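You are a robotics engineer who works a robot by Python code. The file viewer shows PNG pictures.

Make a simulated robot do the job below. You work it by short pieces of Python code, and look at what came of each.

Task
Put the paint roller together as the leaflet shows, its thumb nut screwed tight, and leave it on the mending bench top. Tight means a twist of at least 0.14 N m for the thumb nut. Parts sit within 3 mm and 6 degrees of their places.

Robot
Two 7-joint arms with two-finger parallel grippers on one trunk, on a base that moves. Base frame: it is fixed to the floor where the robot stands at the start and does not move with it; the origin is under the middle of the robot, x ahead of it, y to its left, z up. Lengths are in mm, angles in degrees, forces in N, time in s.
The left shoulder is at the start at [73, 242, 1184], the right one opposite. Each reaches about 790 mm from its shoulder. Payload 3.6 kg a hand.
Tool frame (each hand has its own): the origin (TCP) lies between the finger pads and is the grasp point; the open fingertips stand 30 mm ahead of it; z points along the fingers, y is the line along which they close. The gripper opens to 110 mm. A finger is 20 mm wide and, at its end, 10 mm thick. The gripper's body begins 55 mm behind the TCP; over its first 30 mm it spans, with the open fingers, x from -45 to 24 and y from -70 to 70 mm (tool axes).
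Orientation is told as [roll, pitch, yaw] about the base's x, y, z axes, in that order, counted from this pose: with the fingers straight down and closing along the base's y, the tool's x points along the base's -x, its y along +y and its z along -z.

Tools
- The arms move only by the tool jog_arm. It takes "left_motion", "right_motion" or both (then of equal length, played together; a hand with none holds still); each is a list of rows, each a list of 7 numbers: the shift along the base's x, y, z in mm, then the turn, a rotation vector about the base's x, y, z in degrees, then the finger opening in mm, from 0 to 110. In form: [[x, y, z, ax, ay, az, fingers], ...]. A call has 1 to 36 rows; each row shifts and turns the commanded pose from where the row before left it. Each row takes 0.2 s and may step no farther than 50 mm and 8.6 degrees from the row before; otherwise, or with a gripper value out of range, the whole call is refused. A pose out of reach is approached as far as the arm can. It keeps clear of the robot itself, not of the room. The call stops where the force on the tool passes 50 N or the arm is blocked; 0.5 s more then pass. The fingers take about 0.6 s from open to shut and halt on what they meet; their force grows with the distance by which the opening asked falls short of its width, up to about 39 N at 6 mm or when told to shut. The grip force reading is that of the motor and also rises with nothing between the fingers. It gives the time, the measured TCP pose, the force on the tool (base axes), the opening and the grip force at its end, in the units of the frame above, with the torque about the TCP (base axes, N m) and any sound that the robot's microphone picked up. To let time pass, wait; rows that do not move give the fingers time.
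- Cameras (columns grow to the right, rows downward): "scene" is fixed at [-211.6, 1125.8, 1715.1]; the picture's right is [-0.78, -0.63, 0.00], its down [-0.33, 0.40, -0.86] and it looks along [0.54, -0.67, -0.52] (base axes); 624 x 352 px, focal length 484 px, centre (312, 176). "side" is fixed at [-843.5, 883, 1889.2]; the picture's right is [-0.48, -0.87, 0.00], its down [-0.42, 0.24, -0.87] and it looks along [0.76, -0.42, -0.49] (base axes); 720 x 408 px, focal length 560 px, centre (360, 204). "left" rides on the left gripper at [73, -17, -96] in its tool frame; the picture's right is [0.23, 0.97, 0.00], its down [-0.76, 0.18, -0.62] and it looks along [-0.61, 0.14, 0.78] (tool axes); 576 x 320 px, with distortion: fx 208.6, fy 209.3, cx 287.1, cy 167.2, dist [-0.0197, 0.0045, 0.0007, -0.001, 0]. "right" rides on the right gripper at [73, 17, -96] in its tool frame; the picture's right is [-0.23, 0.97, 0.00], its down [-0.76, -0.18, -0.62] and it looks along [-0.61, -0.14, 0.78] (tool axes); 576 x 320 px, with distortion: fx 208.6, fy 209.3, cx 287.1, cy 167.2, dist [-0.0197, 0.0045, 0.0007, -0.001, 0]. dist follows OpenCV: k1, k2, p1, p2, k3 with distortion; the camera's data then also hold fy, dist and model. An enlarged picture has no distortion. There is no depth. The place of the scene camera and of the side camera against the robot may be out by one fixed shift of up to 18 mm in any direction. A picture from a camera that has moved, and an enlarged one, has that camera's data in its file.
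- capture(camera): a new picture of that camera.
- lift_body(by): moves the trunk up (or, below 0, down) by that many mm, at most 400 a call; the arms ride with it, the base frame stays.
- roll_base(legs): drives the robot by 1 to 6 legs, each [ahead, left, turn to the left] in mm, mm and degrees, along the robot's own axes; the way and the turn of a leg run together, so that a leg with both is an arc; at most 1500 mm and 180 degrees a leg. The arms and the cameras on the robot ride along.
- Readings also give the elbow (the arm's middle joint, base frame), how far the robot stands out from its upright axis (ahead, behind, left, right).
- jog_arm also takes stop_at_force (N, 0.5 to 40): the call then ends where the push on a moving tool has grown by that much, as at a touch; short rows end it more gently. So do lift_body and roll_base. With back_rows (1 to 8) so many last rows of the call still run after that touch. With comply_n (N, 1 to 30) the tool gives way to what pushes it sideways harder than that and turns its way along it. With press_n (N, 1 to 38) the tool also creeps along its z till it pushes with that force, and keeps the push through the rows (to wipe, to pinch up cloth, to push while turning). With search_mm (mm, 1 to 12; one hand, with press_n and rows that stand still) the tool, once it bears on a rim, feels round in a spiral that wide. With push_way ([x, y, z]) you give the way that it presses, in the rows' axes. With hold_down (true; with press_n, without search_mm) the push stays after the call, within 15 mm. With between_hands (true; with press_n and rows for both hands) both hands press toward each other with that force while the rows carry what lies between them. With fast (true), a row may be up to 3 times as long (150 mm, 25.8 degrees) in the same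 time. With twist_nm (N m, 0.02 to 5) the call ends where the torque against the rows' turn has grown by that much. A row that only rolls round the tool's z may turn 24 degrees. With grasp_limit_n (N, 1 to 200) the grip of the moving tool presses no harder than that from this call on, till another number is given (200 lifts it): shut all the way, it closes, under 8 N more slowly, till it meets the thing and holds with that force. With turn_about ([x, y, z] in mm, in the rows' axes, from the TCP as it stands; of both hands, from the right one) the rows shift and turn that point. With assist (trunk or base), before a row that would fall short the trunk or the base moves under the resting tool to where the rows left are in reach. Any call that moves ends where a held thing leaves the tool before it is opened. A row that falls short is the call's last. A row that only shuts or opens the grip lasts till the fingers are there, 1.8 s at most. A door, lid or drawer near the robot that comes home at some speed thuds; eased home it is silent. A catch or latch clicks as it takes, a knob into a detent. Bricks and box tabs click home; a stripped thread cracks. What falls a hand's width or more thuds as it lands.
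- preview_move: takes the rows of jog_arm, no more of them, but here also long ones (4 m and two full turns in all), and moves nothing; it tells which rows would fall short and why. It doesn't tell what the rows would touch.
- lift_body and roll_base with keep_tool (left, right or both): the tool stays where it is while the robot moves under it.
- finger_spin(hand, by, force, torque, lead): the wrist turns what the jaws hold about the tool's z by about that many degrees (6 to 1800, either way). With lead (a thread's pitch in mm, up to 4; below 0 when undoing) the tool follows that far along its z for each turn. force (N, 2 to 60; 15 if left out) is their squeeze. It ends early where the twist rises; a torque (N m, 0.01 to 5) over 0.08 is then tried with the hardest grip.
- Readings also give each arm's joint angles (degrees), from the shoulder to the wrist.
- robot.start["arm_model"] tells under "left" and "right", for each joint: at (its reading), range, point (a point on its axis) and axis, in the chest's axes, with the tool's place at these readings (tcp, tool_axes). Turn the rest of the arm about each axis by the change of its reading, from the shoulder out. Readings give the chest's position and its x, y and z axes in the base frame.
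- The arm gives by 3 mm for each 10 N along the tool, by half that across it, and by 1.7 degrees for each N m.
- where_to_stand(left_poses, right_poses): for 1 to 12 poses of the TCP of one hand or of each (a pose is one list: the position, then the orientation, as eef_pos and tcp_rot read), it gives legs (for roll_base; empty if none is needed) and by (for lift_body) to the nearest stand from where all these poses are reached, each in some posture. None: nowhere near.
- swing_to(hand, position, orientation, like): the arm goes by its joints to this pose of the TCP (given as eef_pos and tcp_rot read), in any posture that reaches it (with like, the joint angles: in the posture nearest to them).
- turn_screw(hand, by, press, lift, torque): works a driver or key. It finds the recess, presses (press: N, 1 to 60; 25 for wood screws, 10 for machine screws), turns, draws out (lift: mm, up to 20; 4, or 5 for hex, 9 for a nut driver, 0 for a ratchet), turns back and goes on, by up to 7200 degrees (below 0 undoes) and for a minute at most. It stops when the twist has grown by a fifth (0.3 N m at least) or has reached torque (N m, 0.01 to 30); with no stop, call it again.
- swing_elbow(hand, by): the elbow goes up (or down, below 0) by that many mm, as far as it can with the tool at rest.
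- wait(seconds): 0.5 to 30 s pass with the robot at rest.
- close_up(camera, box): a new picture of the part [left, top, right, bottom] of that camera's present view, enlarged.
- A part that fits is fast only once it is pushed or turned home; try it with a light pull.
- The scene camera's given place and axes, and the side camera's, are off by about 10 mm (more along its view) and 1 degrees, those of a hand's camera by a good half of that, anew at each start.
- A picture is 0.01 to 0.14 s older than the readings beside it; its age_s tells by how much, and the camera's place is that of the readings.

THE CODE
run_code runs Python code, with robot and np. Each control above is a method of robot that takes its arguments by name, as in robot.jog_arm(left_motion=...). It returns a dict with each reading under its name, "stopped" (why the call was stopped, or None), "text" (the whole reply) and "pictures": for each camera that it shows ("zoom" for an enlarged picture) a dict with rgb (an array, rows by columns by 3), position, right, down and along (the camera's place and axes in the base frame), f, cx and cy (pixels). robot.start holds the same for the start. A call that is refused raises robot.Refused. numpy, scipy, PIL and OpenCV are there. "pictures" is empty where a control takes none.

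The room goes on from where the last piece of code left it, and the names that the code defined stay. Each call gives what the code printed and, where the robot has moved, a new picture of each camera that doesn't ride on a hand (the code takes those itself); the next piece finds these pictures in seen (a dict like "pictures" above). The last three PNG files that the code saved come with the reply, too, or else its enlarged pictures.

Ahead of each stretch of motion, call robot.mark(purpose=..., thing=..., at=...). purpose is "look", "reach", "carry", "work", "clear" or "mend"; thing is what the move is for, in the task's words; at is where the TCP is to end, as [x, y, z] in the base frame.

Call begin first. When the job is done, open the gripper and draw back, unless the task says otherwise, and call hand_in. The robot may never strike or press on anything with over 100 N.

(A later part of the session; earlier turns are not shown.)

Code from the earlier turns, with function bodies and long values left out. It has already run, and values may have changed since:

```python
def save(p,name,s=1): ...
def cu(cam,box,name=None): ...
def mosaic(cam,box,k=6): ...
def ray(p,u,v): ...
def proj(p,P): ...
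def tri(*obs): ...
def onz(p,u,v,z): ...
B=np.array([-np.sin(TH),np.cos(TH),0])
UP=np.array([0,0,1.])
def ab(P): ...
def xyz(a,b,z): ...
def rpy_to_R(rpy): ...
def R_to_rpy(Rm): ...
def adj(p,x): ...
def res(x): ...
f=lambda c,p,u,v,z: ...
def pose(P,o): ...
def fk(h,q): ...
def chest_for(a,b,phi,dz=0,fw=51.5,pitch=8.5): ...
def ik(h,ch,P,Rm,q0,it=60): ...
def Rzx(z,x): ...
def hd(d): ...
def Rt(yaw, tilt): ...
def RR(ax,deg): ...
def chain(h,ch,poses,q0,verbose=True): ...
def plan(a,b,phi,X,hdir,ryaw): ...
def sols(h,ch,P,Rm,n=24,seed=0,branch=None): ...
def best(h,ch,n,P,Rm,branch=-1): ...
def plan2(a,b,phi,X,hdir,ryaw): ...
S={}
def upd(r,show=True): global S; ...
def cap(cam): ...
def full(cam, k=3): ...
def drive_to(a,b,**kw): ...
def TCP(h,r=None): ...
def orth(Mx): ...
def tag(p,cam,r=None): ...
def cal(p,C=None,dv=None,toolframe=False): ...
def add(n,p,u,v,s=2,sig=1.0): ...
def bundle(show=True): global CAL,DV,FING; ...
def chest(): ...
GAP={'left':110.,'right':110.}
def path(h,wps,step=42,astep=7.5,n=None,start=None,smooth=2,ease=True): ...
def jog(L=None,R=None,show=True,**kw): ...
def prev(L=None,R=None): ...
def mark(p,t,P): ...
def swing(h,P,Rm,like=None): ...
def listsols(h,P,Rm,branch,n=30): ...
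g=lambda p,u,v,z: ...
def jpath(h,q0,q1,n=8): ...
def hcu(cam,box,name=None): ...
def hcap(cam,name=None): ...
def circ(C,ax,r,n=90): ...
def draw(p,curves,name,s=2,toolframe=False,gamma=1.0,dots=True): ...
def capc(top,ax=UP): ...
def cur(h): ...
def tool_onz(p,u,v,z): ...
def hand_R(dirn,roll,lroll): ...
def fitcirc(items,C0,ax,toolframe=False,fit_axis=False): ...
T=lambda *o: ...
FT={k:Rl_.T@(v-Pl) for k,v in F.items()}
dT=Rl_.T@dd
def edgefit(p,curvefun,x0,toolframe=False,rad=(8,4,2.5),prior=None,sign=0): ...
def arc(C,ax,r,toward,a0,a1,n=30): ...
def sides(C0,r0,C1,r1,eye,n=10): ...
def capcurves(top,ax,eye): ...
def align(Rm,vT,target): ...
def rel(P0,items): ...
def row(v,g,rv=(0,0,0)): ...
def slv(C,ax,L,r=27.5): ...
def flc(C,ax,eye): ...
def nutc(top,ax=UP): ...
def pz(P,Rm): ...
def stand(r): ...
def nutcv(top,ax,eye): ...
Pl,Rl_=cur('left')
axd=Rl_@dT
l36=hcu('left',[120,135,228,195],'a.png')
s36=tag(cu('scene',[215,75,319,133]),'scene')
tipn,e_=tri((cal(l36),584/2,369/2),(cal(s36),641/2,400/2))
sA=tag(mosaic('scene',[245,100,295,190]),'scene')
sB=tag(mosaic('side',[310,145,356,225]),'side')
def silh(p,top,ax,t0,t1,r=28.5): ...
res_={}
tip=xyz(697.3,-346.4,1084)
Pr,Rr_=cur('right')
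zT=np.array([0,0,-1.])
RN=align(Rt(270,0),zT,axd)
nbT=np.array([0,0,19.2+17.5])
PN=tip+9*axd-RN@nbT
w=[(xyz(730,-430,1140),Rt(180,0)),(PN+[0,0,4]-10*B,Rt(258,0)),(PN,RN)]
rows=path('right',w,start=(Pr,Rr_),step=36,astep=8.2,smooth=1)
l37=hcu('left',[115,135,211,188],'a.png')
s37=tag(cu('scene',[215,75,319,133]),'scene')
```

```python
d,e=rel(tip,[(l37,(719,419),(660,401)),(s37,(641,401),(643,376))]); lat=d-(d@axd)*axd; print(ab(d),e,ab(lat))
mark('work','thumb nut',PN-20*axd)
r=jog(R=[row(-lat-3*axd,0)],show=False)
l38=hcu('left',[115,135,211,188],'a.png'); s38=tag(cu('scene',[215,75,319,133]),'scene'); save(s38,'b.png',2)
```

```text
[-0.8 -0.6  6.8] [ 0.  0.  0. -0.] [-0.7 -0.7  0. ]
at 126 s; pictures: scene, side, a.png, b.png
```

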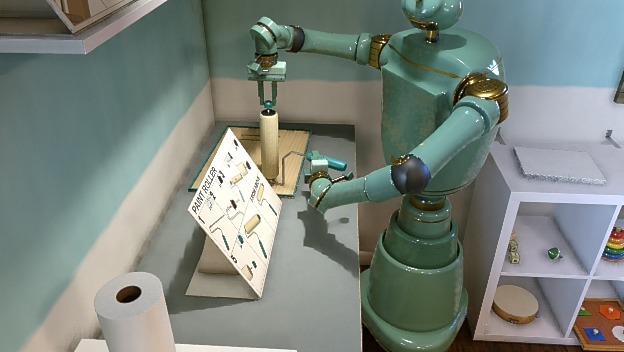

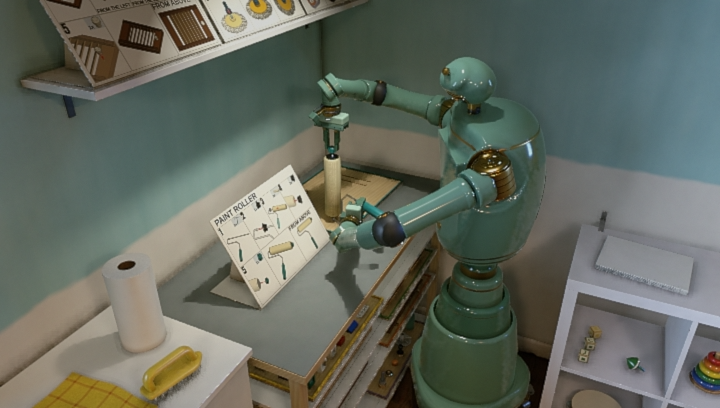

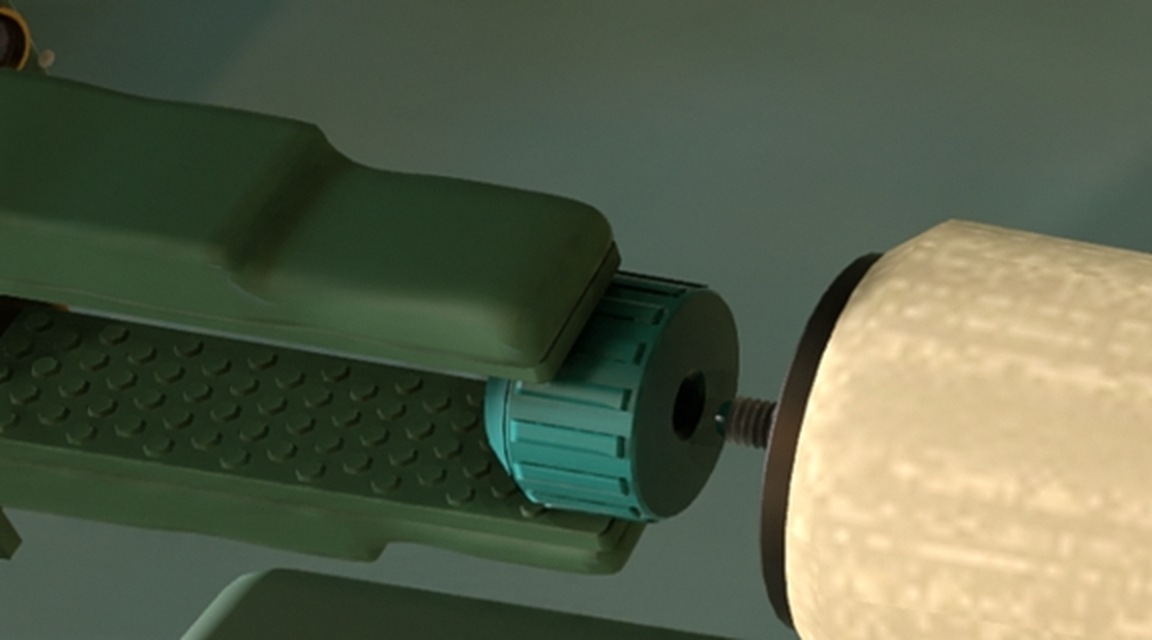

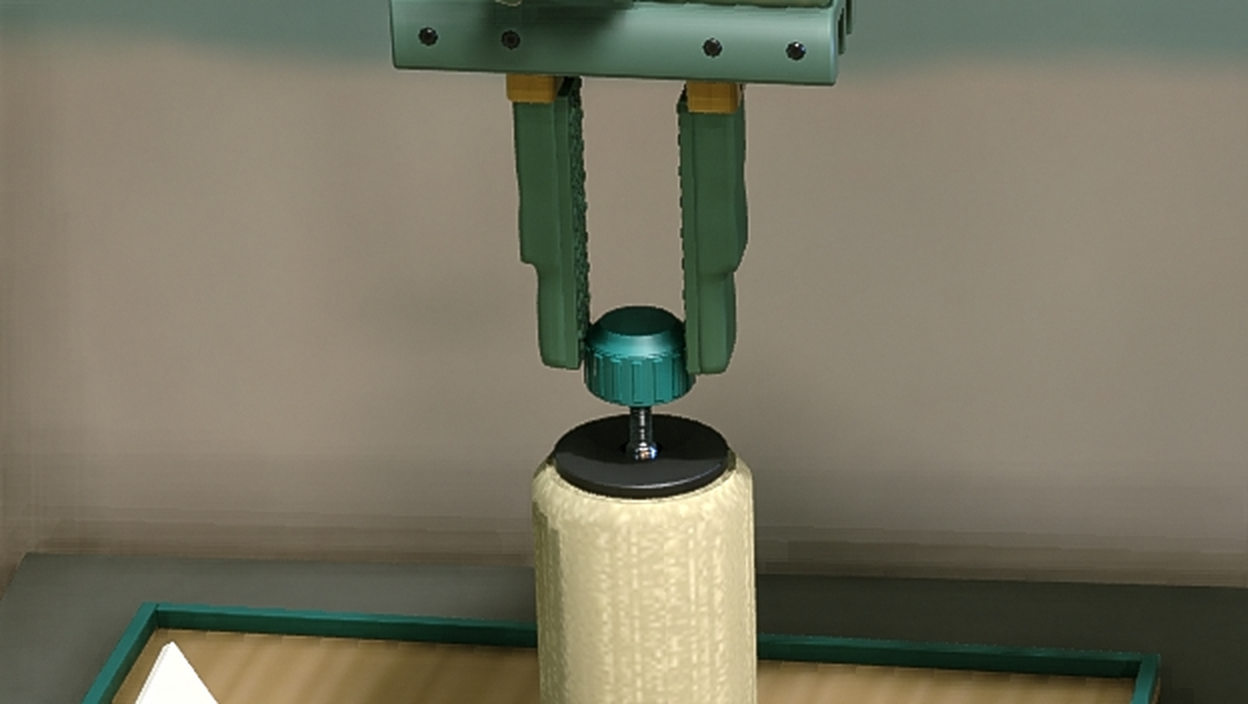

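```python
d,e=rel(tip,[(l38,(719,419),(688,405)),(s38,(641,401),(639.5,385))]); lat=d-(d@axd)*axd; print(ab(d),e,ab(lat))
r=jog(R=[row(-lat*0.9-1.5*axd,0)]+[row(-1.5*axd,0)]*6,stop_at_force=3)
l39=hcu('left',[115,135,211,188],'a.png'); s39=tag(cu('scene',[215,75,319,133]),'scene'); save(s39,'b.png',2); r39=hcu('right',[214,75,358,170],'c.png')
```

```text
[ 0.2 -1.4  4.1] [ 0.1  0.2  0.3 -0.4] [ 0.3 -1.4  0. ]
t 127.1 stopped: stopped in row 5 (right hand): the force on the tool changed by as much as was asked; the commanded pose now lies on the row's line, as far along as the tool got
l [ 541.1 -253.8  947.1] rot [-91.1, -0.7, 45.7] F [0.6, -0.6, -2.6] T [0.03, -0.01, -0.04] gap 31.2 grip 39.1 
   q [  80.   20. -115.   81.    3.   60.  119.] elb [ 296.5   58.3 1103. ]
r [ 695.6 -344.8 1120. ] rot [0.7, -1.0, -55.0] F [1.0, -0.5, 0.0] T [0.03, -0.04, 0.0] gap 26.8 grip 22.1 
   q [ 100.   43.  -74.   98.  147. -139. -131.] elb [ 644.4 -613.4 1223.4]
base [ 153.4 -396.9] phi 30.3 out [570.0, 328.0, 398.0, 506.0] chest [ 196.4 -372.4 1205.5]
right joints allow a turn about the tool's z of: [350.0, -60.0]
stopped in row 5 (right hand): the force on the tool changed by as much as was asked; the commanded pose now lies on the row's line, as far along as the tool got
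at 127 s; pictures: scene, side, a.png, b.png, c.png
```

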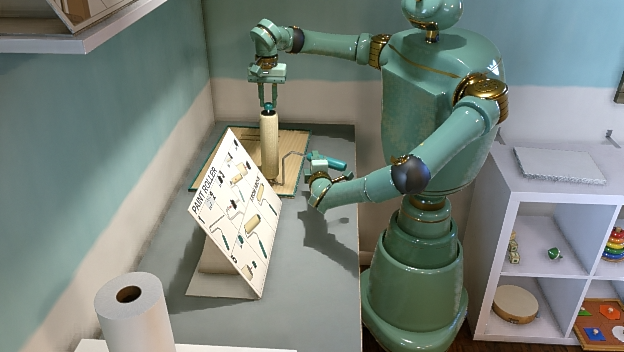

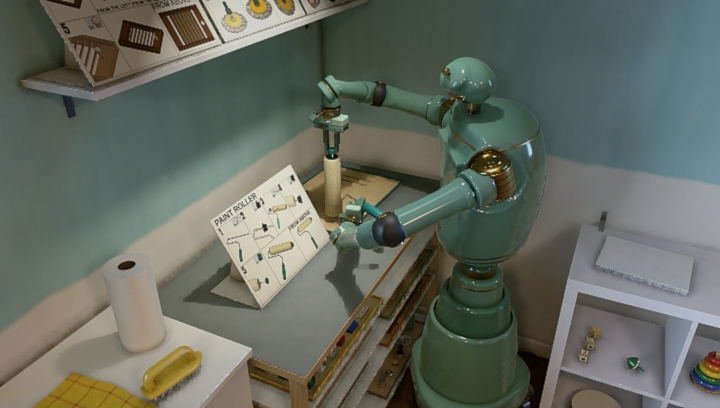

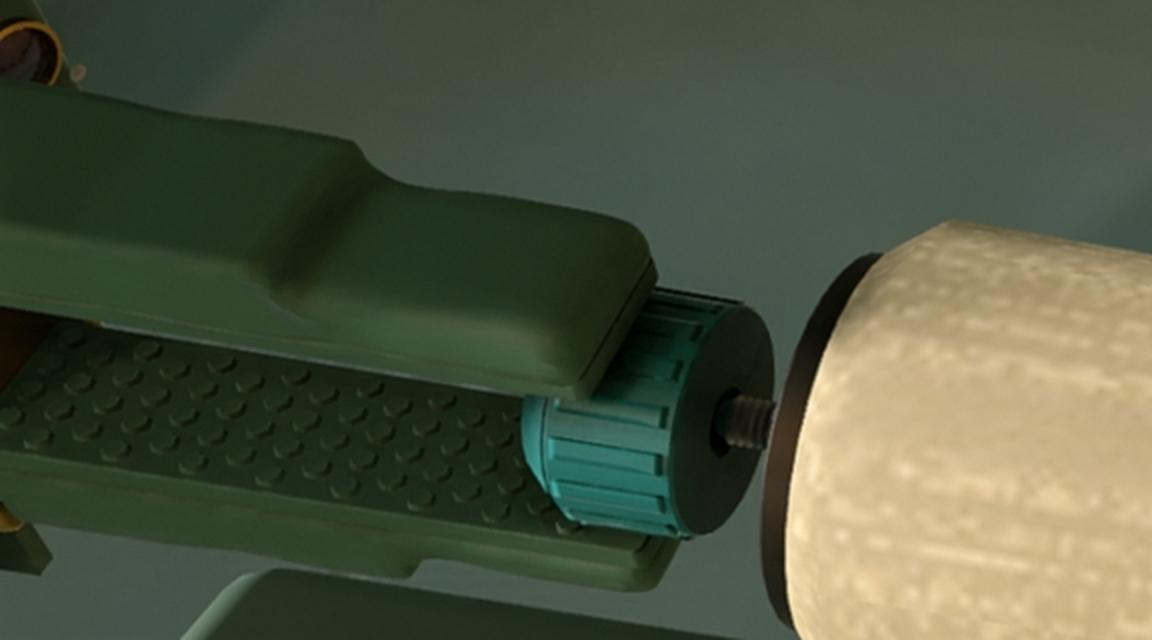

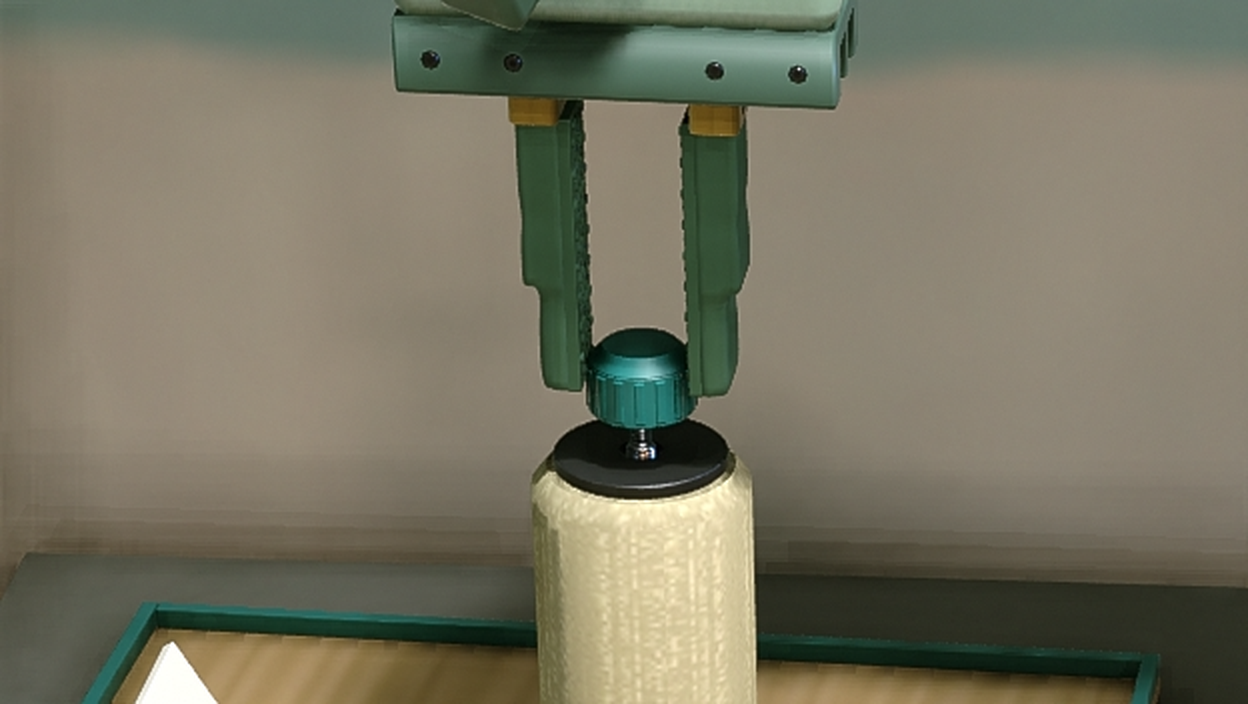

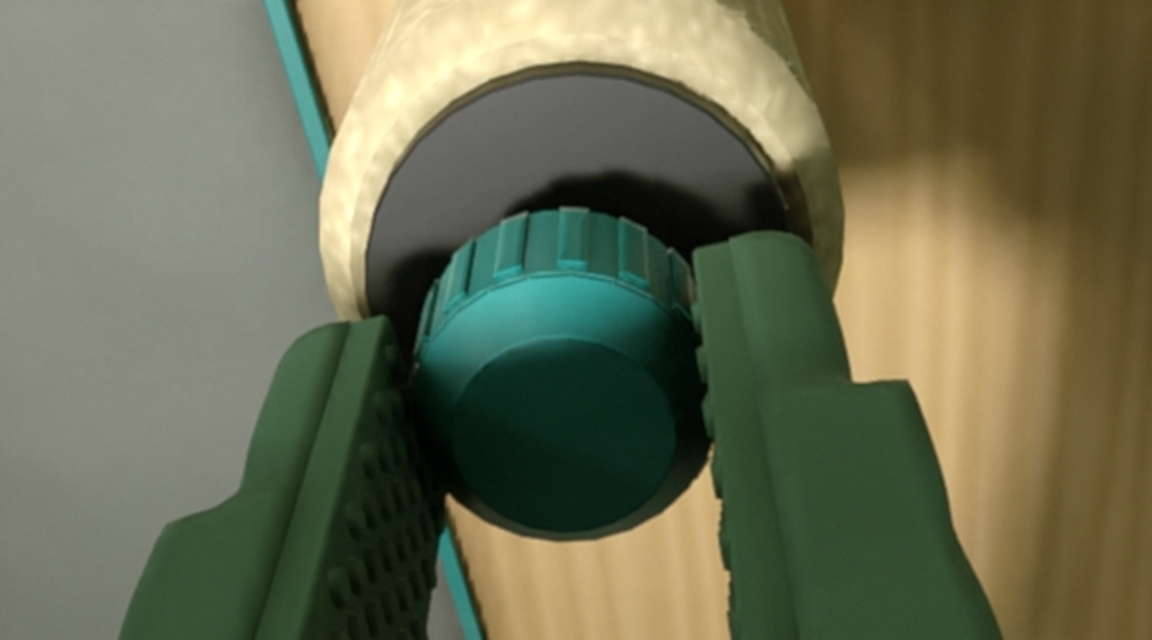

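```python
Pr,Rr_=cur('right'); zt=Rr_[:,2]; print(ab(Pr),zt,axd)
zc_=-(axd-zt)/np.linalg.norm(axd-zt)
rows=[row([0,0,0],0)]*3+[row([0,0,0],0,zc_*8)]+[row([0,0,0],0,zc_*18)]*16+[row([0,0,0],0,zc_*8)]
prev(R=rows)
r=jog(R=rows,press_n=3,twist_nm=0.12)
l40=hcu('left',[115,135,211,188],'a.png'); s40=tag(cu('scene',[215,75,319,133]),'scene'); save(s40,'b.png',2); r40=hcu('right',[214,75,358,170],'c.png')
```

```text
[ 696.1 -344.  1120.4] [ 0.02 -0.01 -1.  ] [-0.02  0.01  1.  ]
every row is in reach
t 131.8 stopped: None
l [ 540.8 -253.4  946.8] rot [-91.1, -0.7, 45.7] F [-4.0, 0.3, -3.3] T [0.0, -0.05, 0.11] gap 31.2 grip 39.0 
   q [  80.   20. -115.   81.    3.   60.  119.] elb [ 296.5   58.3 1103. ]
r [ 695.8 -344.7 1112.6] rot [-0.3, -1.3, 0.9] F [2.5, -0.3, 2.6] T [-0.01, -0.05, 0.03] gap 26.8 grip 22.2 
   q [ 146.   30. -142.   98.  152.  -80.  128.] elb [ 581.4 -593.7 1398.1]
base [ 153.4 -396.9] phi 30.3 out [555.0, 328.0, 398.0, 458.0] chest [ 196.4 -372.3 1205.5]
right joints allow a turn about the tool's z of: [40.0, -360.0]
at 132 s; pictures: scene, side, a.png, b.png, c.png
```

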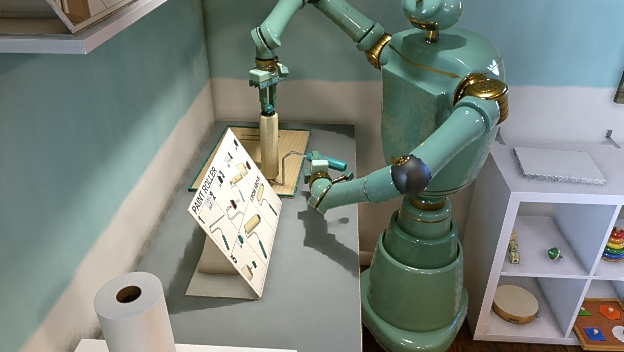

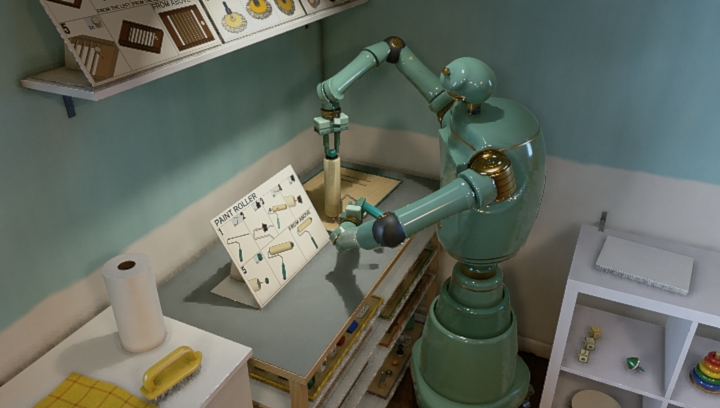

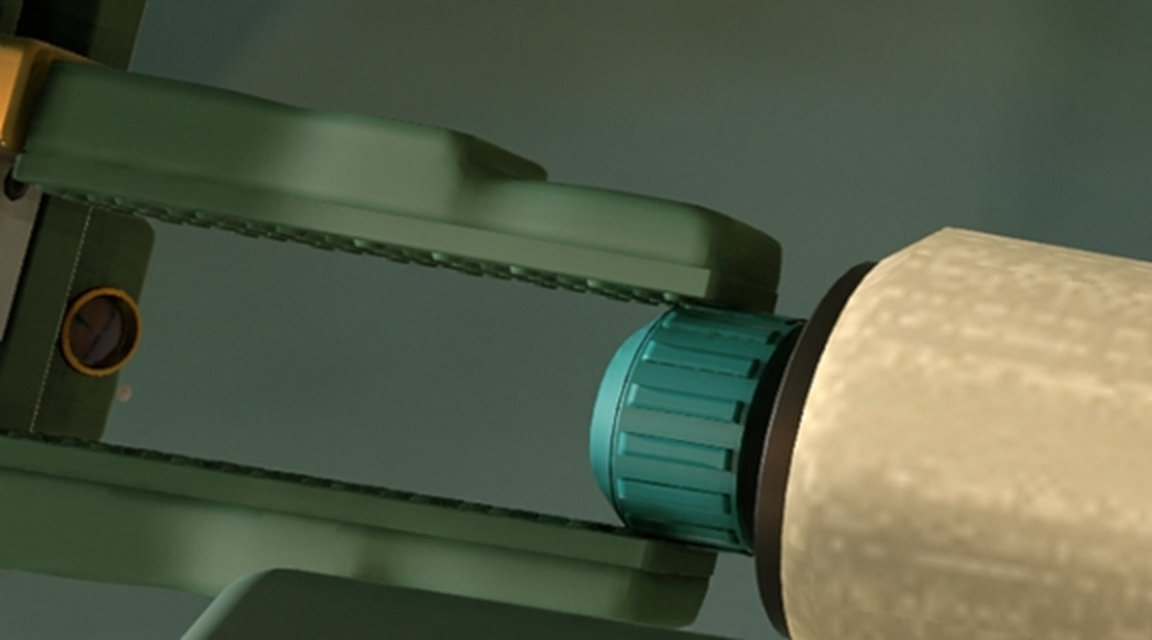

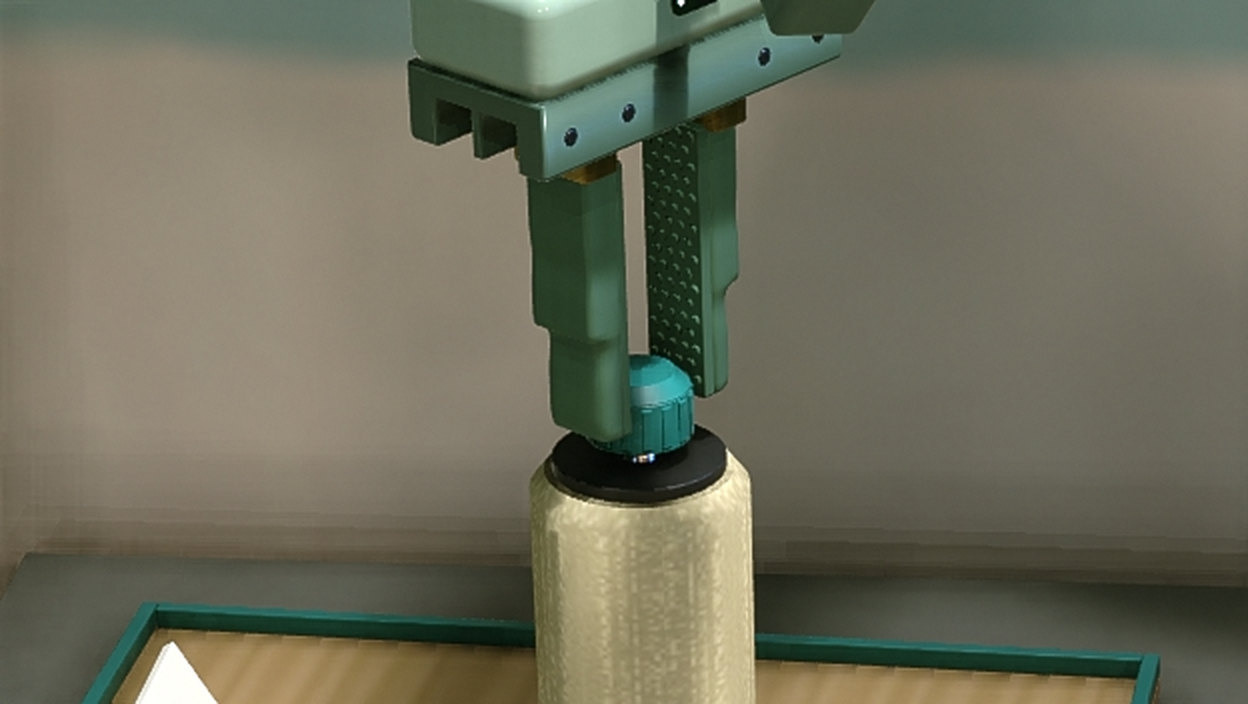

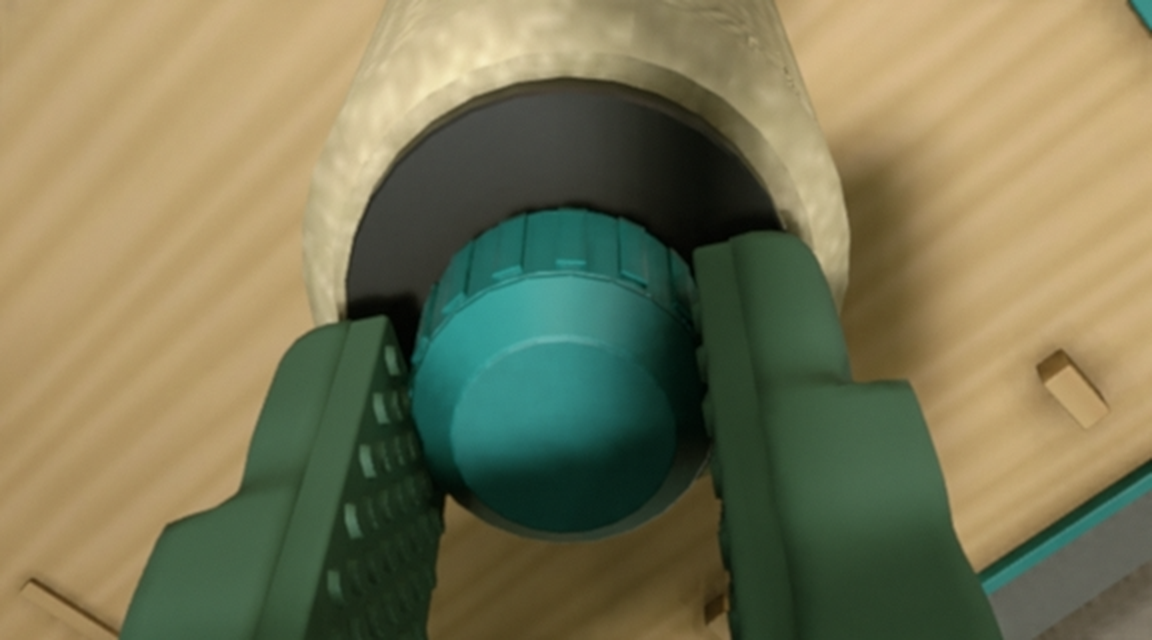

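```python
Pr,Rr_=cur('right'); zt=Rr_[:,2]
rows=[row([0,0,0],36)]+[row(np.array([1.3,0,0])/6+zt*3/6,36,-zt*20)]*6
r=jog(R=rows)
l41=hcu('left',[115,135,211,188],'a.png'); r41=hcu('right',[214,75,358,170],'c.png'); s41=tag(cu('scene',[215,75,319,133]),'scene'); save(s41,'b.png',2)
```

```text
t 133.7 stopped: None
l [ 541.2 -253.8  947.1] rot [-91.0, -0.7, 45.6] F [0.9, 0.5, -2.7] T [0.03, 0.05, -0.02] gap 31.2 grip 38.8 
   q [  81.   20. -115.   81.    3.   59.  119.] elb [ 298.5   61.6 1099.9]
r [ 696.5 -344.  1109.6] rot [-1.0, 0.8, 120.9] F [-0.4, 0.5, 0.2] T [0.02, 0.03, 0.01] gap 35.6 grip 0.1 
   q [ 119.   44. -101.   98.  141. -113.   34.] elb [ 633.  -623.1 1283.3]
base [ 153.4 -396.9] phi 30.3 out [554.0, 328.0, 399.0, 508.0] chest [ 197.6 -373.3 1203.7]
right joints allow a turn about the tool's z of: [160.0, -240.0]
at 134 s; pictures: scene, side, a.png, c.png, b.png
```

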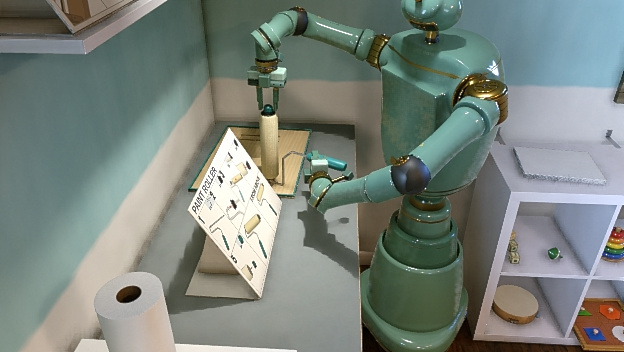

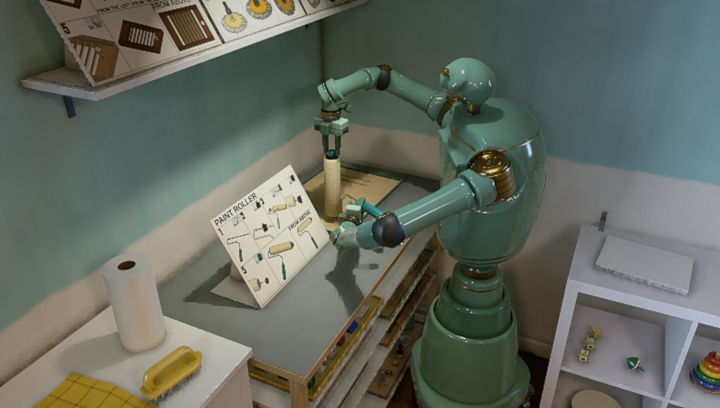

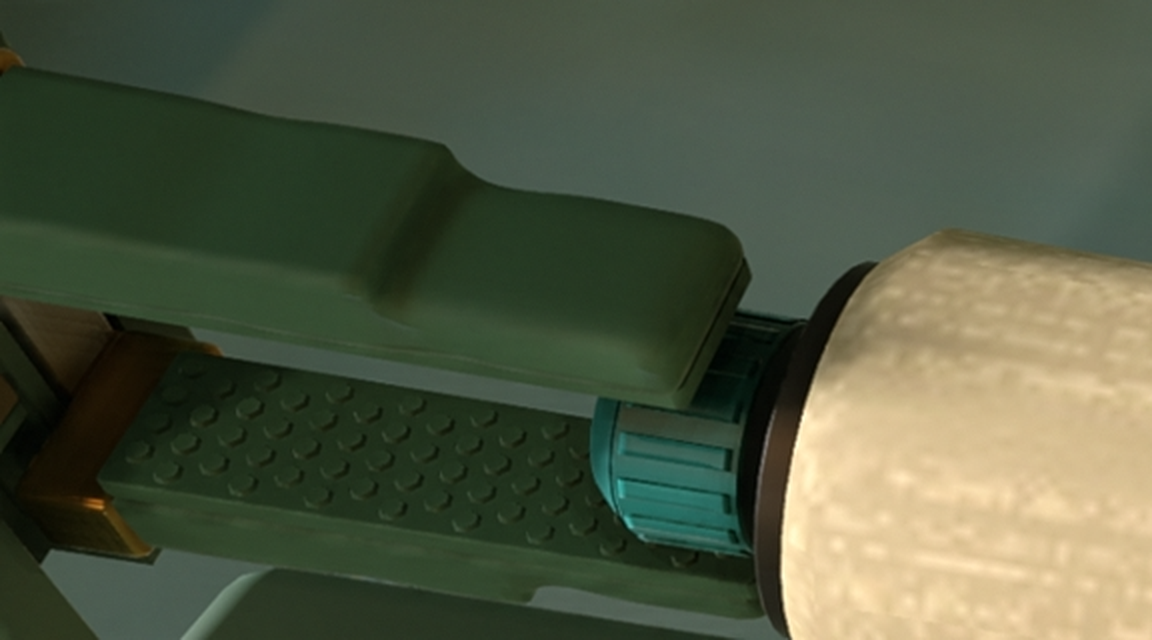

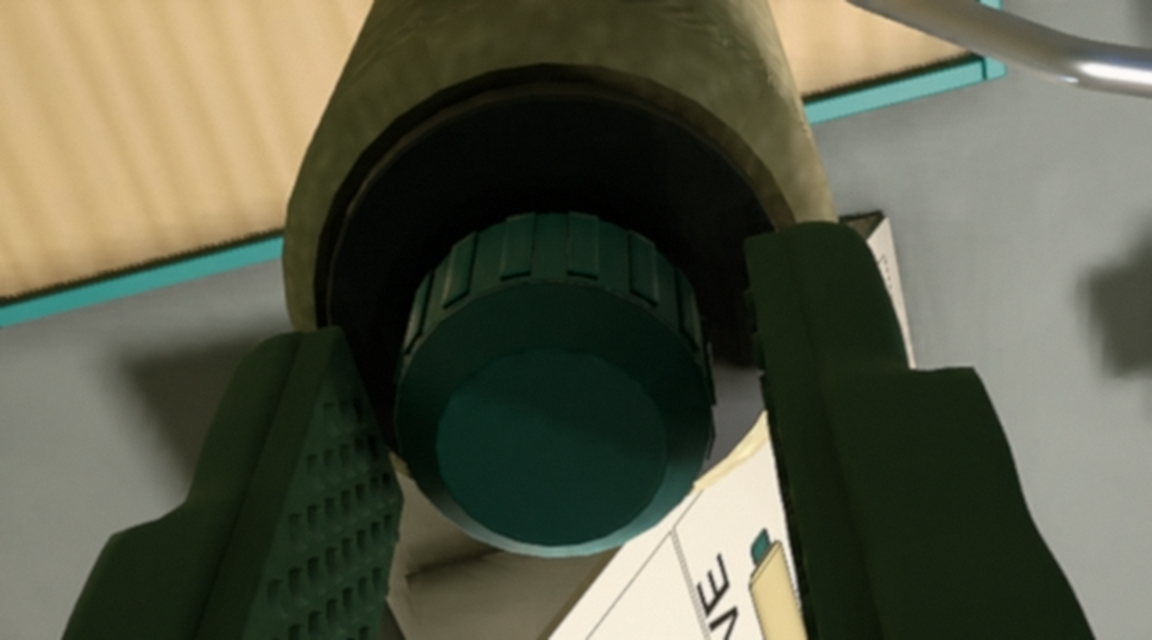

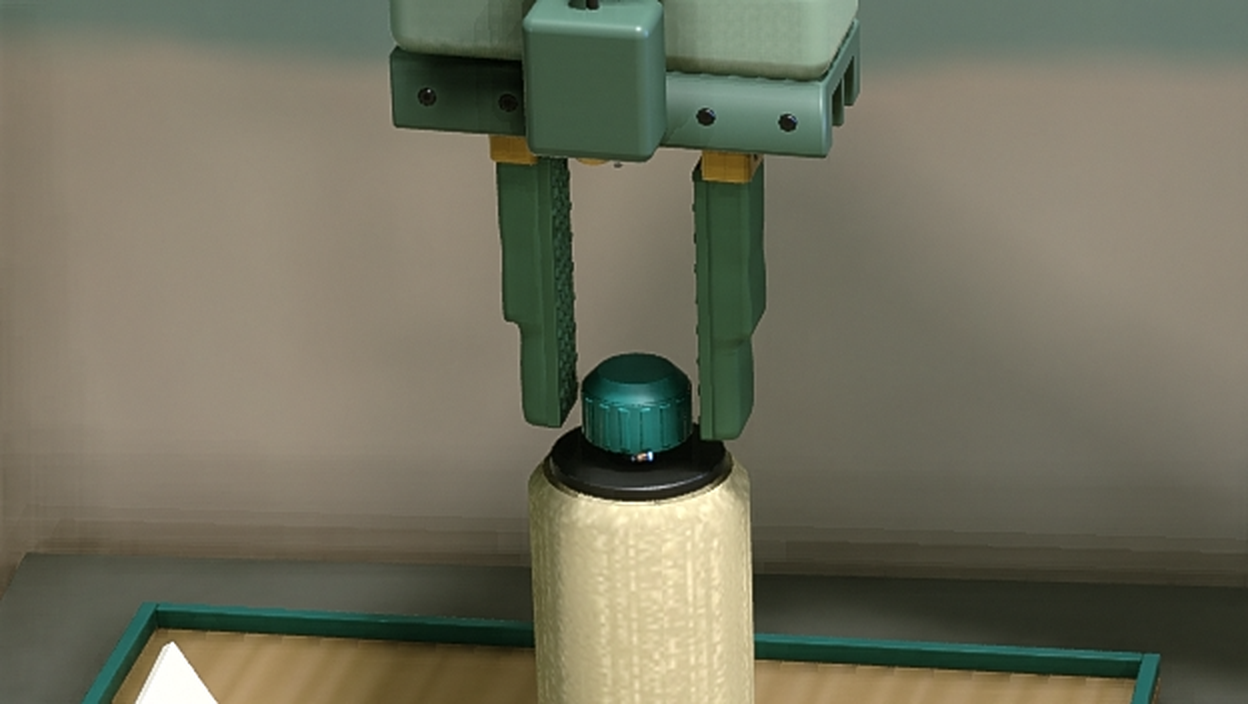

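```python
r41=hcu('right',[214,90,358,170]); eyeT=cal(r41,toolframe=True)['position']; zT=np.array([0,0,-1.])
x,e,n=edgefit(r41,lambda x:nutcv(x,zT,eyeT),[0,-0.6,16],toolframe=True,rad=(8,4,3)); print(x,e,n)
draw(r41,[circ(x,zT,10),circ(x-4*zT,zT,13.9),circ(x-17.5*zT,zT,13.9)],'a.png',gamma=0.55,toolframe=True)
r41b=hcu('right',[214,70,358,150])
x2,e,n=edgefit(r41b,lambda x:[arc(x,zT,22.8,eyeT,-100,100,50)],[0,-0.6,40],toolframe=True,rad=(8,4,3)); print(x2,e,n)
draw(r41b,[circ(x2,zT,22.8)],'b.png',gamma=0.55,toolframe=True)
```

```text
[ 0.03 -0.8  16.41] 0.45 98
[ 0.62 -0.62 38.22] 0.36 37
at 134 s; pictures: a.png, b.png
```

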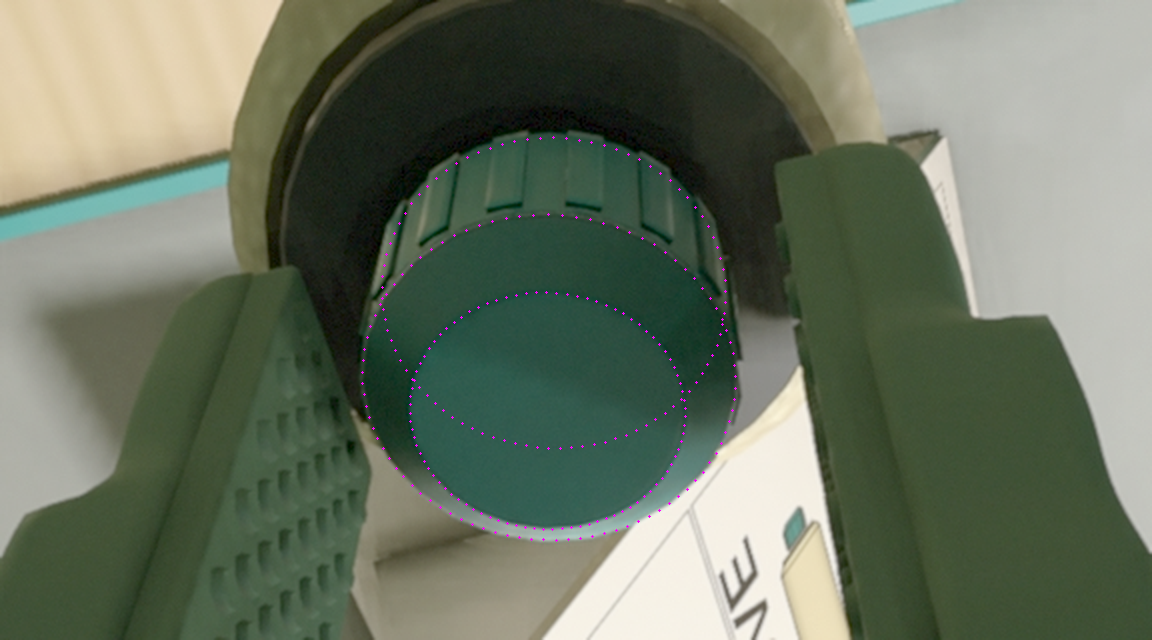

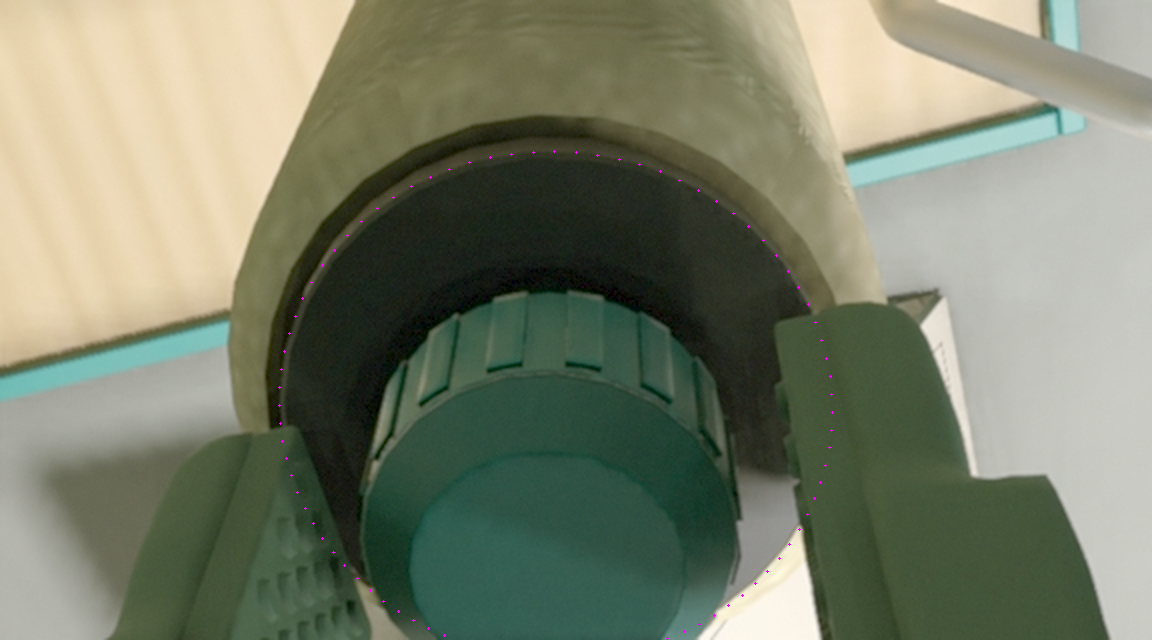

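```python
Pr,Rr_=cur('right')
r=jog(R=[row(Rr_@[0.2,-0.8,0],0)],grasp_limit_n=18,show=False)
r=upd(robot.finger_spin(hand='right',by=720,force=18,torque=0.2,lead=1.0)); GAP['right']=r['right_finger_gap']
l42=hcu('left',[115,135,211,188],'a.png'); r42=hcu('right',[214,75,358,170],'c.png'); s42=tag(cu('scene',[215,75,319,133]),'scene'); save(s42,'b.png',2)
```

```text
t 180.1 stopped: None
l [ 541.2 -254.   947.1] rot [-91.1, -0.7, 45.6] F [-0.5, -0.4, -1.9] T [0.01, 0.04, -0.02] gap 31.2 grip 39.0 
   q [  81.   20. -115.   81.    3.   59.  119.] elb [ 298.5   61.6 1099.9]
r [ 698.6 -346.3 1107.6] rot [-1.3, 1.1, 120.1] F [0.8, 0.4, 1.1] T [-0.01, 0.0, 0.02] gap 41.9 grip 0.1 
   q [ 117.   44.  -99.   98.  141. -115.   37.] elb [ 634.7 -621.3 1277.3]
base [ 153.4 -396.9] phi 30.3 out [555.0, 328.0, 398.0, 507.0] chest [ 197.6 -373.3 1203.6]
fingers rolled: 720.0
strokes: 6
at 180 s; pictures: scene, side, a.png, c.png, b.png
```

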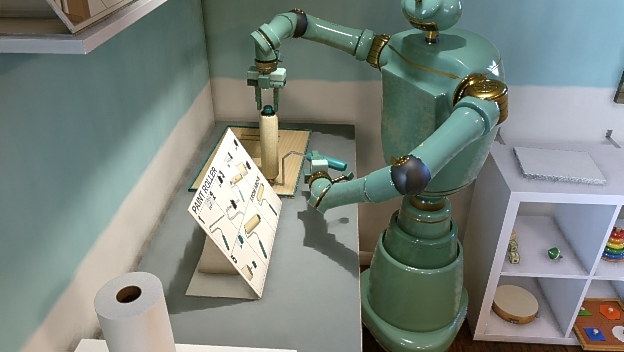

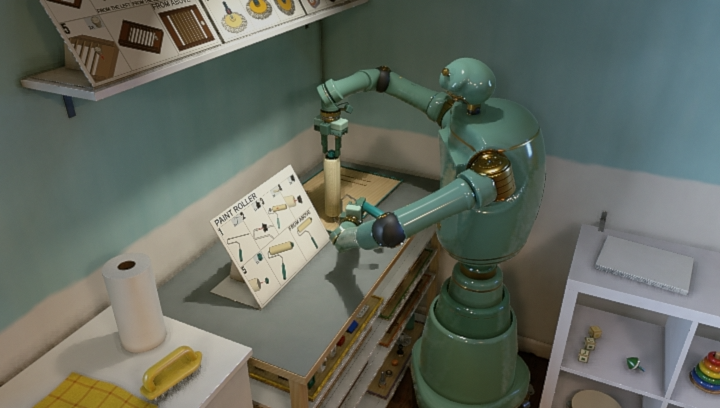

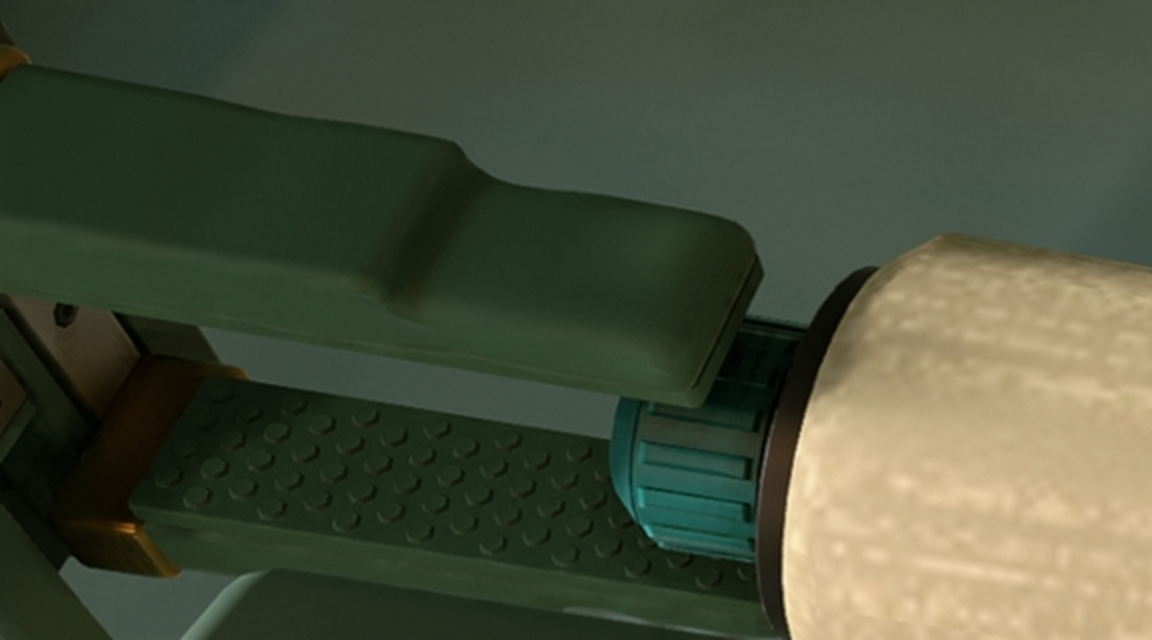

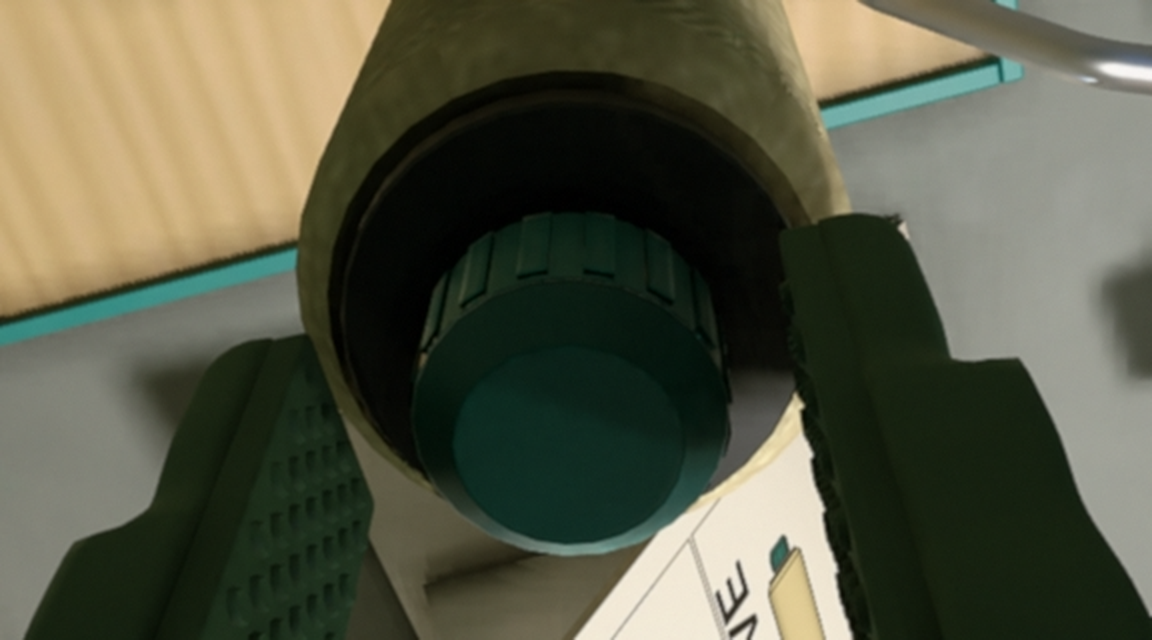

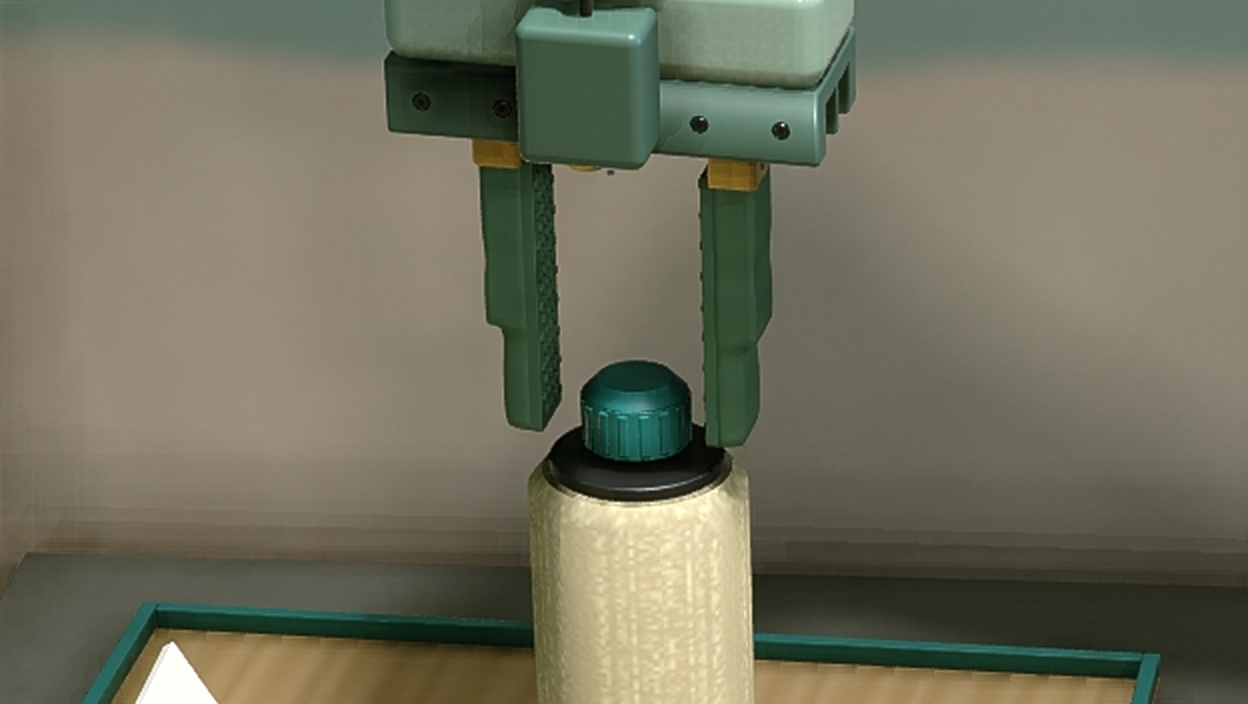

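```python
P,R=cur('right')
robot.mark(purpose='work',thing='thumb nut',at=[float(P[0]),float(P[1]),float(P[2]-3)])
r=robot.finger_spin(hand='right',by=1440,force=18,torque=0.2,lead=1.0)
upd(r)
print(r['text'])
```

```text
t 222.3 stopped: the twist at the wrist rose to the torque asked for
l [ 541.2 -253.8  947.1] rot [-91.0, -0.7, 45.6] F [0.4, 0.2, -2.9] T [0.08, 0.01, 0.01] gap 31.2 grip 39.3 
   q [  81.   20. -115.   81.    3.   59.  119.] elb [ 298.5   61.6 1099.9]
r [ 698.3 -344.2 1108.1] rot [-1.6, 1.4, 133.9] F [0.4, 0.3, 0.7] T [0.02, -0.03, -0.02] gap 42.2 grip 0.1 
   q [ 114.   44.  -95.   99.  140. -117.   25.] elb [ 635.1 -623.7 1268.8]
base [ 153.4 -396.9] phi 30.3 out [555.0, 328.0, 398.0, 506.0] chest [ 197.6 -373.2 1203.6]
fingers rolled: 504.0
strokes: 6
stopped: the twist at the wrist rose to the torque asked for
time: 222.3
left_eef_pos: [588.9, 102.5, 947.1]
left_tcp_rot: [-91.0, -0.7, 45.6]
left_contact_force: [0.4, 0.2, -2.9]
left_mean force: [0.02, 0.24, -2.3]
left_torque: [0.08, 0.01, 0.01]
left_finger_gap: 31.2
left_gripper_force: 39.3
left_joint angles: [80.8, 19.8, -114.8, 81.2, 3.2, 59.3, 119.3]
left_elbow: [209.2, 221.7, 1099.9]
right_eef_pos: [769.4, 118.6, 1108.1]
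right_tcp_rot: [-1.6, 1.4, 133.9]
right_contact_force: [0.4, 0.3, 0.7]
right_mean force: [-0.18, 0.03, -0.19]
right_torque: [0.02, -0.03, -0.02]
right_finger_gap: 42.2
right_gripper_force: 0.1
right_joint angles: [114.5, 44.0, -95.4, 98.8, 140.5, -117.3, 25.2]
right_elbow: [878.0, -146.6, 1268.8]
trunk travel left (down, up): [-317.0, 446.0]
robot x, y, heading: [353.3, -237.2, 65.3]
stands out: [555.0, 328.0, 398.0, 506.0]
chest position: [375.9, -192.4, 1203.6]
chest axes: [[0.4163, 0.8994, -0.1336], [-0.9075, 0.4201, 0.0001], [0.0562, 0.1212, 0.991]]
fingers rolled: 504.0
strokes: 6
stopped: the twist at the wrist rose to the torque asked for
at 222 s; pictures: scene, side
```

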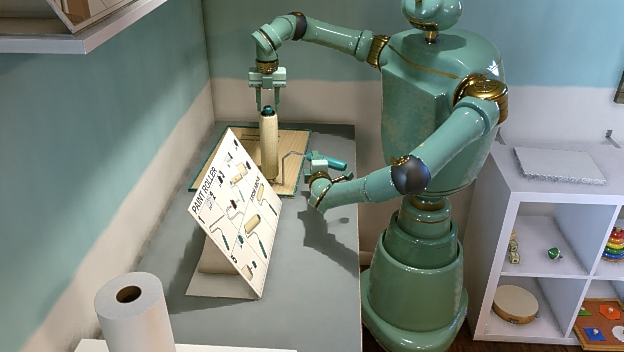

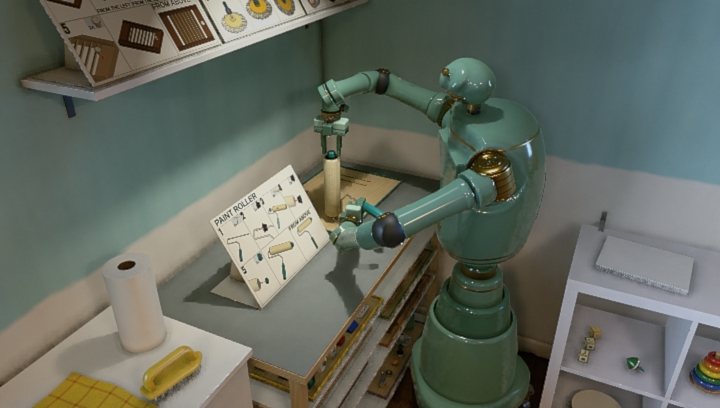

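```python
hcu('left',[115,135,211,188],'nutL')
cu_=robot.close_up(camera='scene',box=[230,85,308,129]); save(cu_['pictures']['zoom'],'nutS',1)
hcu('right',[214,75,358,170],'nutR')
```

```text
Traceback (most recent call last):
  File "code88", line 1, in <module>
    hcu('left',[115,135,211,188],'nutL')
    ~~~^^^^^^^^^^^^^^^^^^^^^^^^^^^^^^^^^
  File "code21", line 7, in hcu
    if name: save(p,name,2)
             ~~~~^^^^^^^^^^
  File "code1", line 7, in save
    im.save(name)
    ~~~~~~~^^^^^^
ValueError: unknown file extension:
at 222 s; pictures: 416_zoom.png
```

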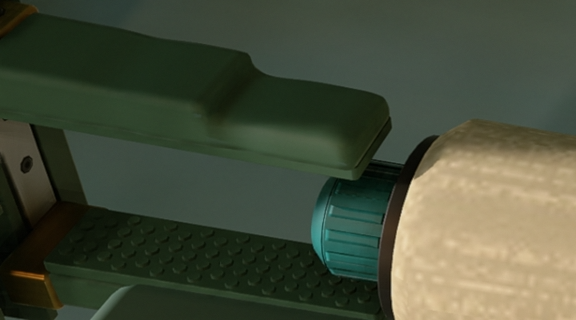

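```python
pL=hcu('left',[150,155,198,182],'nutL.png')
cu_=robot.close_up(camera='scene',box=[230,85,308,129]); save(cu_['pictures']['zoom'],'nutS.png',2)
pR=hcu('right',[214,75,358,170],'nutR.png')
```

```text
at 222 s; pictures: nutL.png, nutS.png, nutR.png
```

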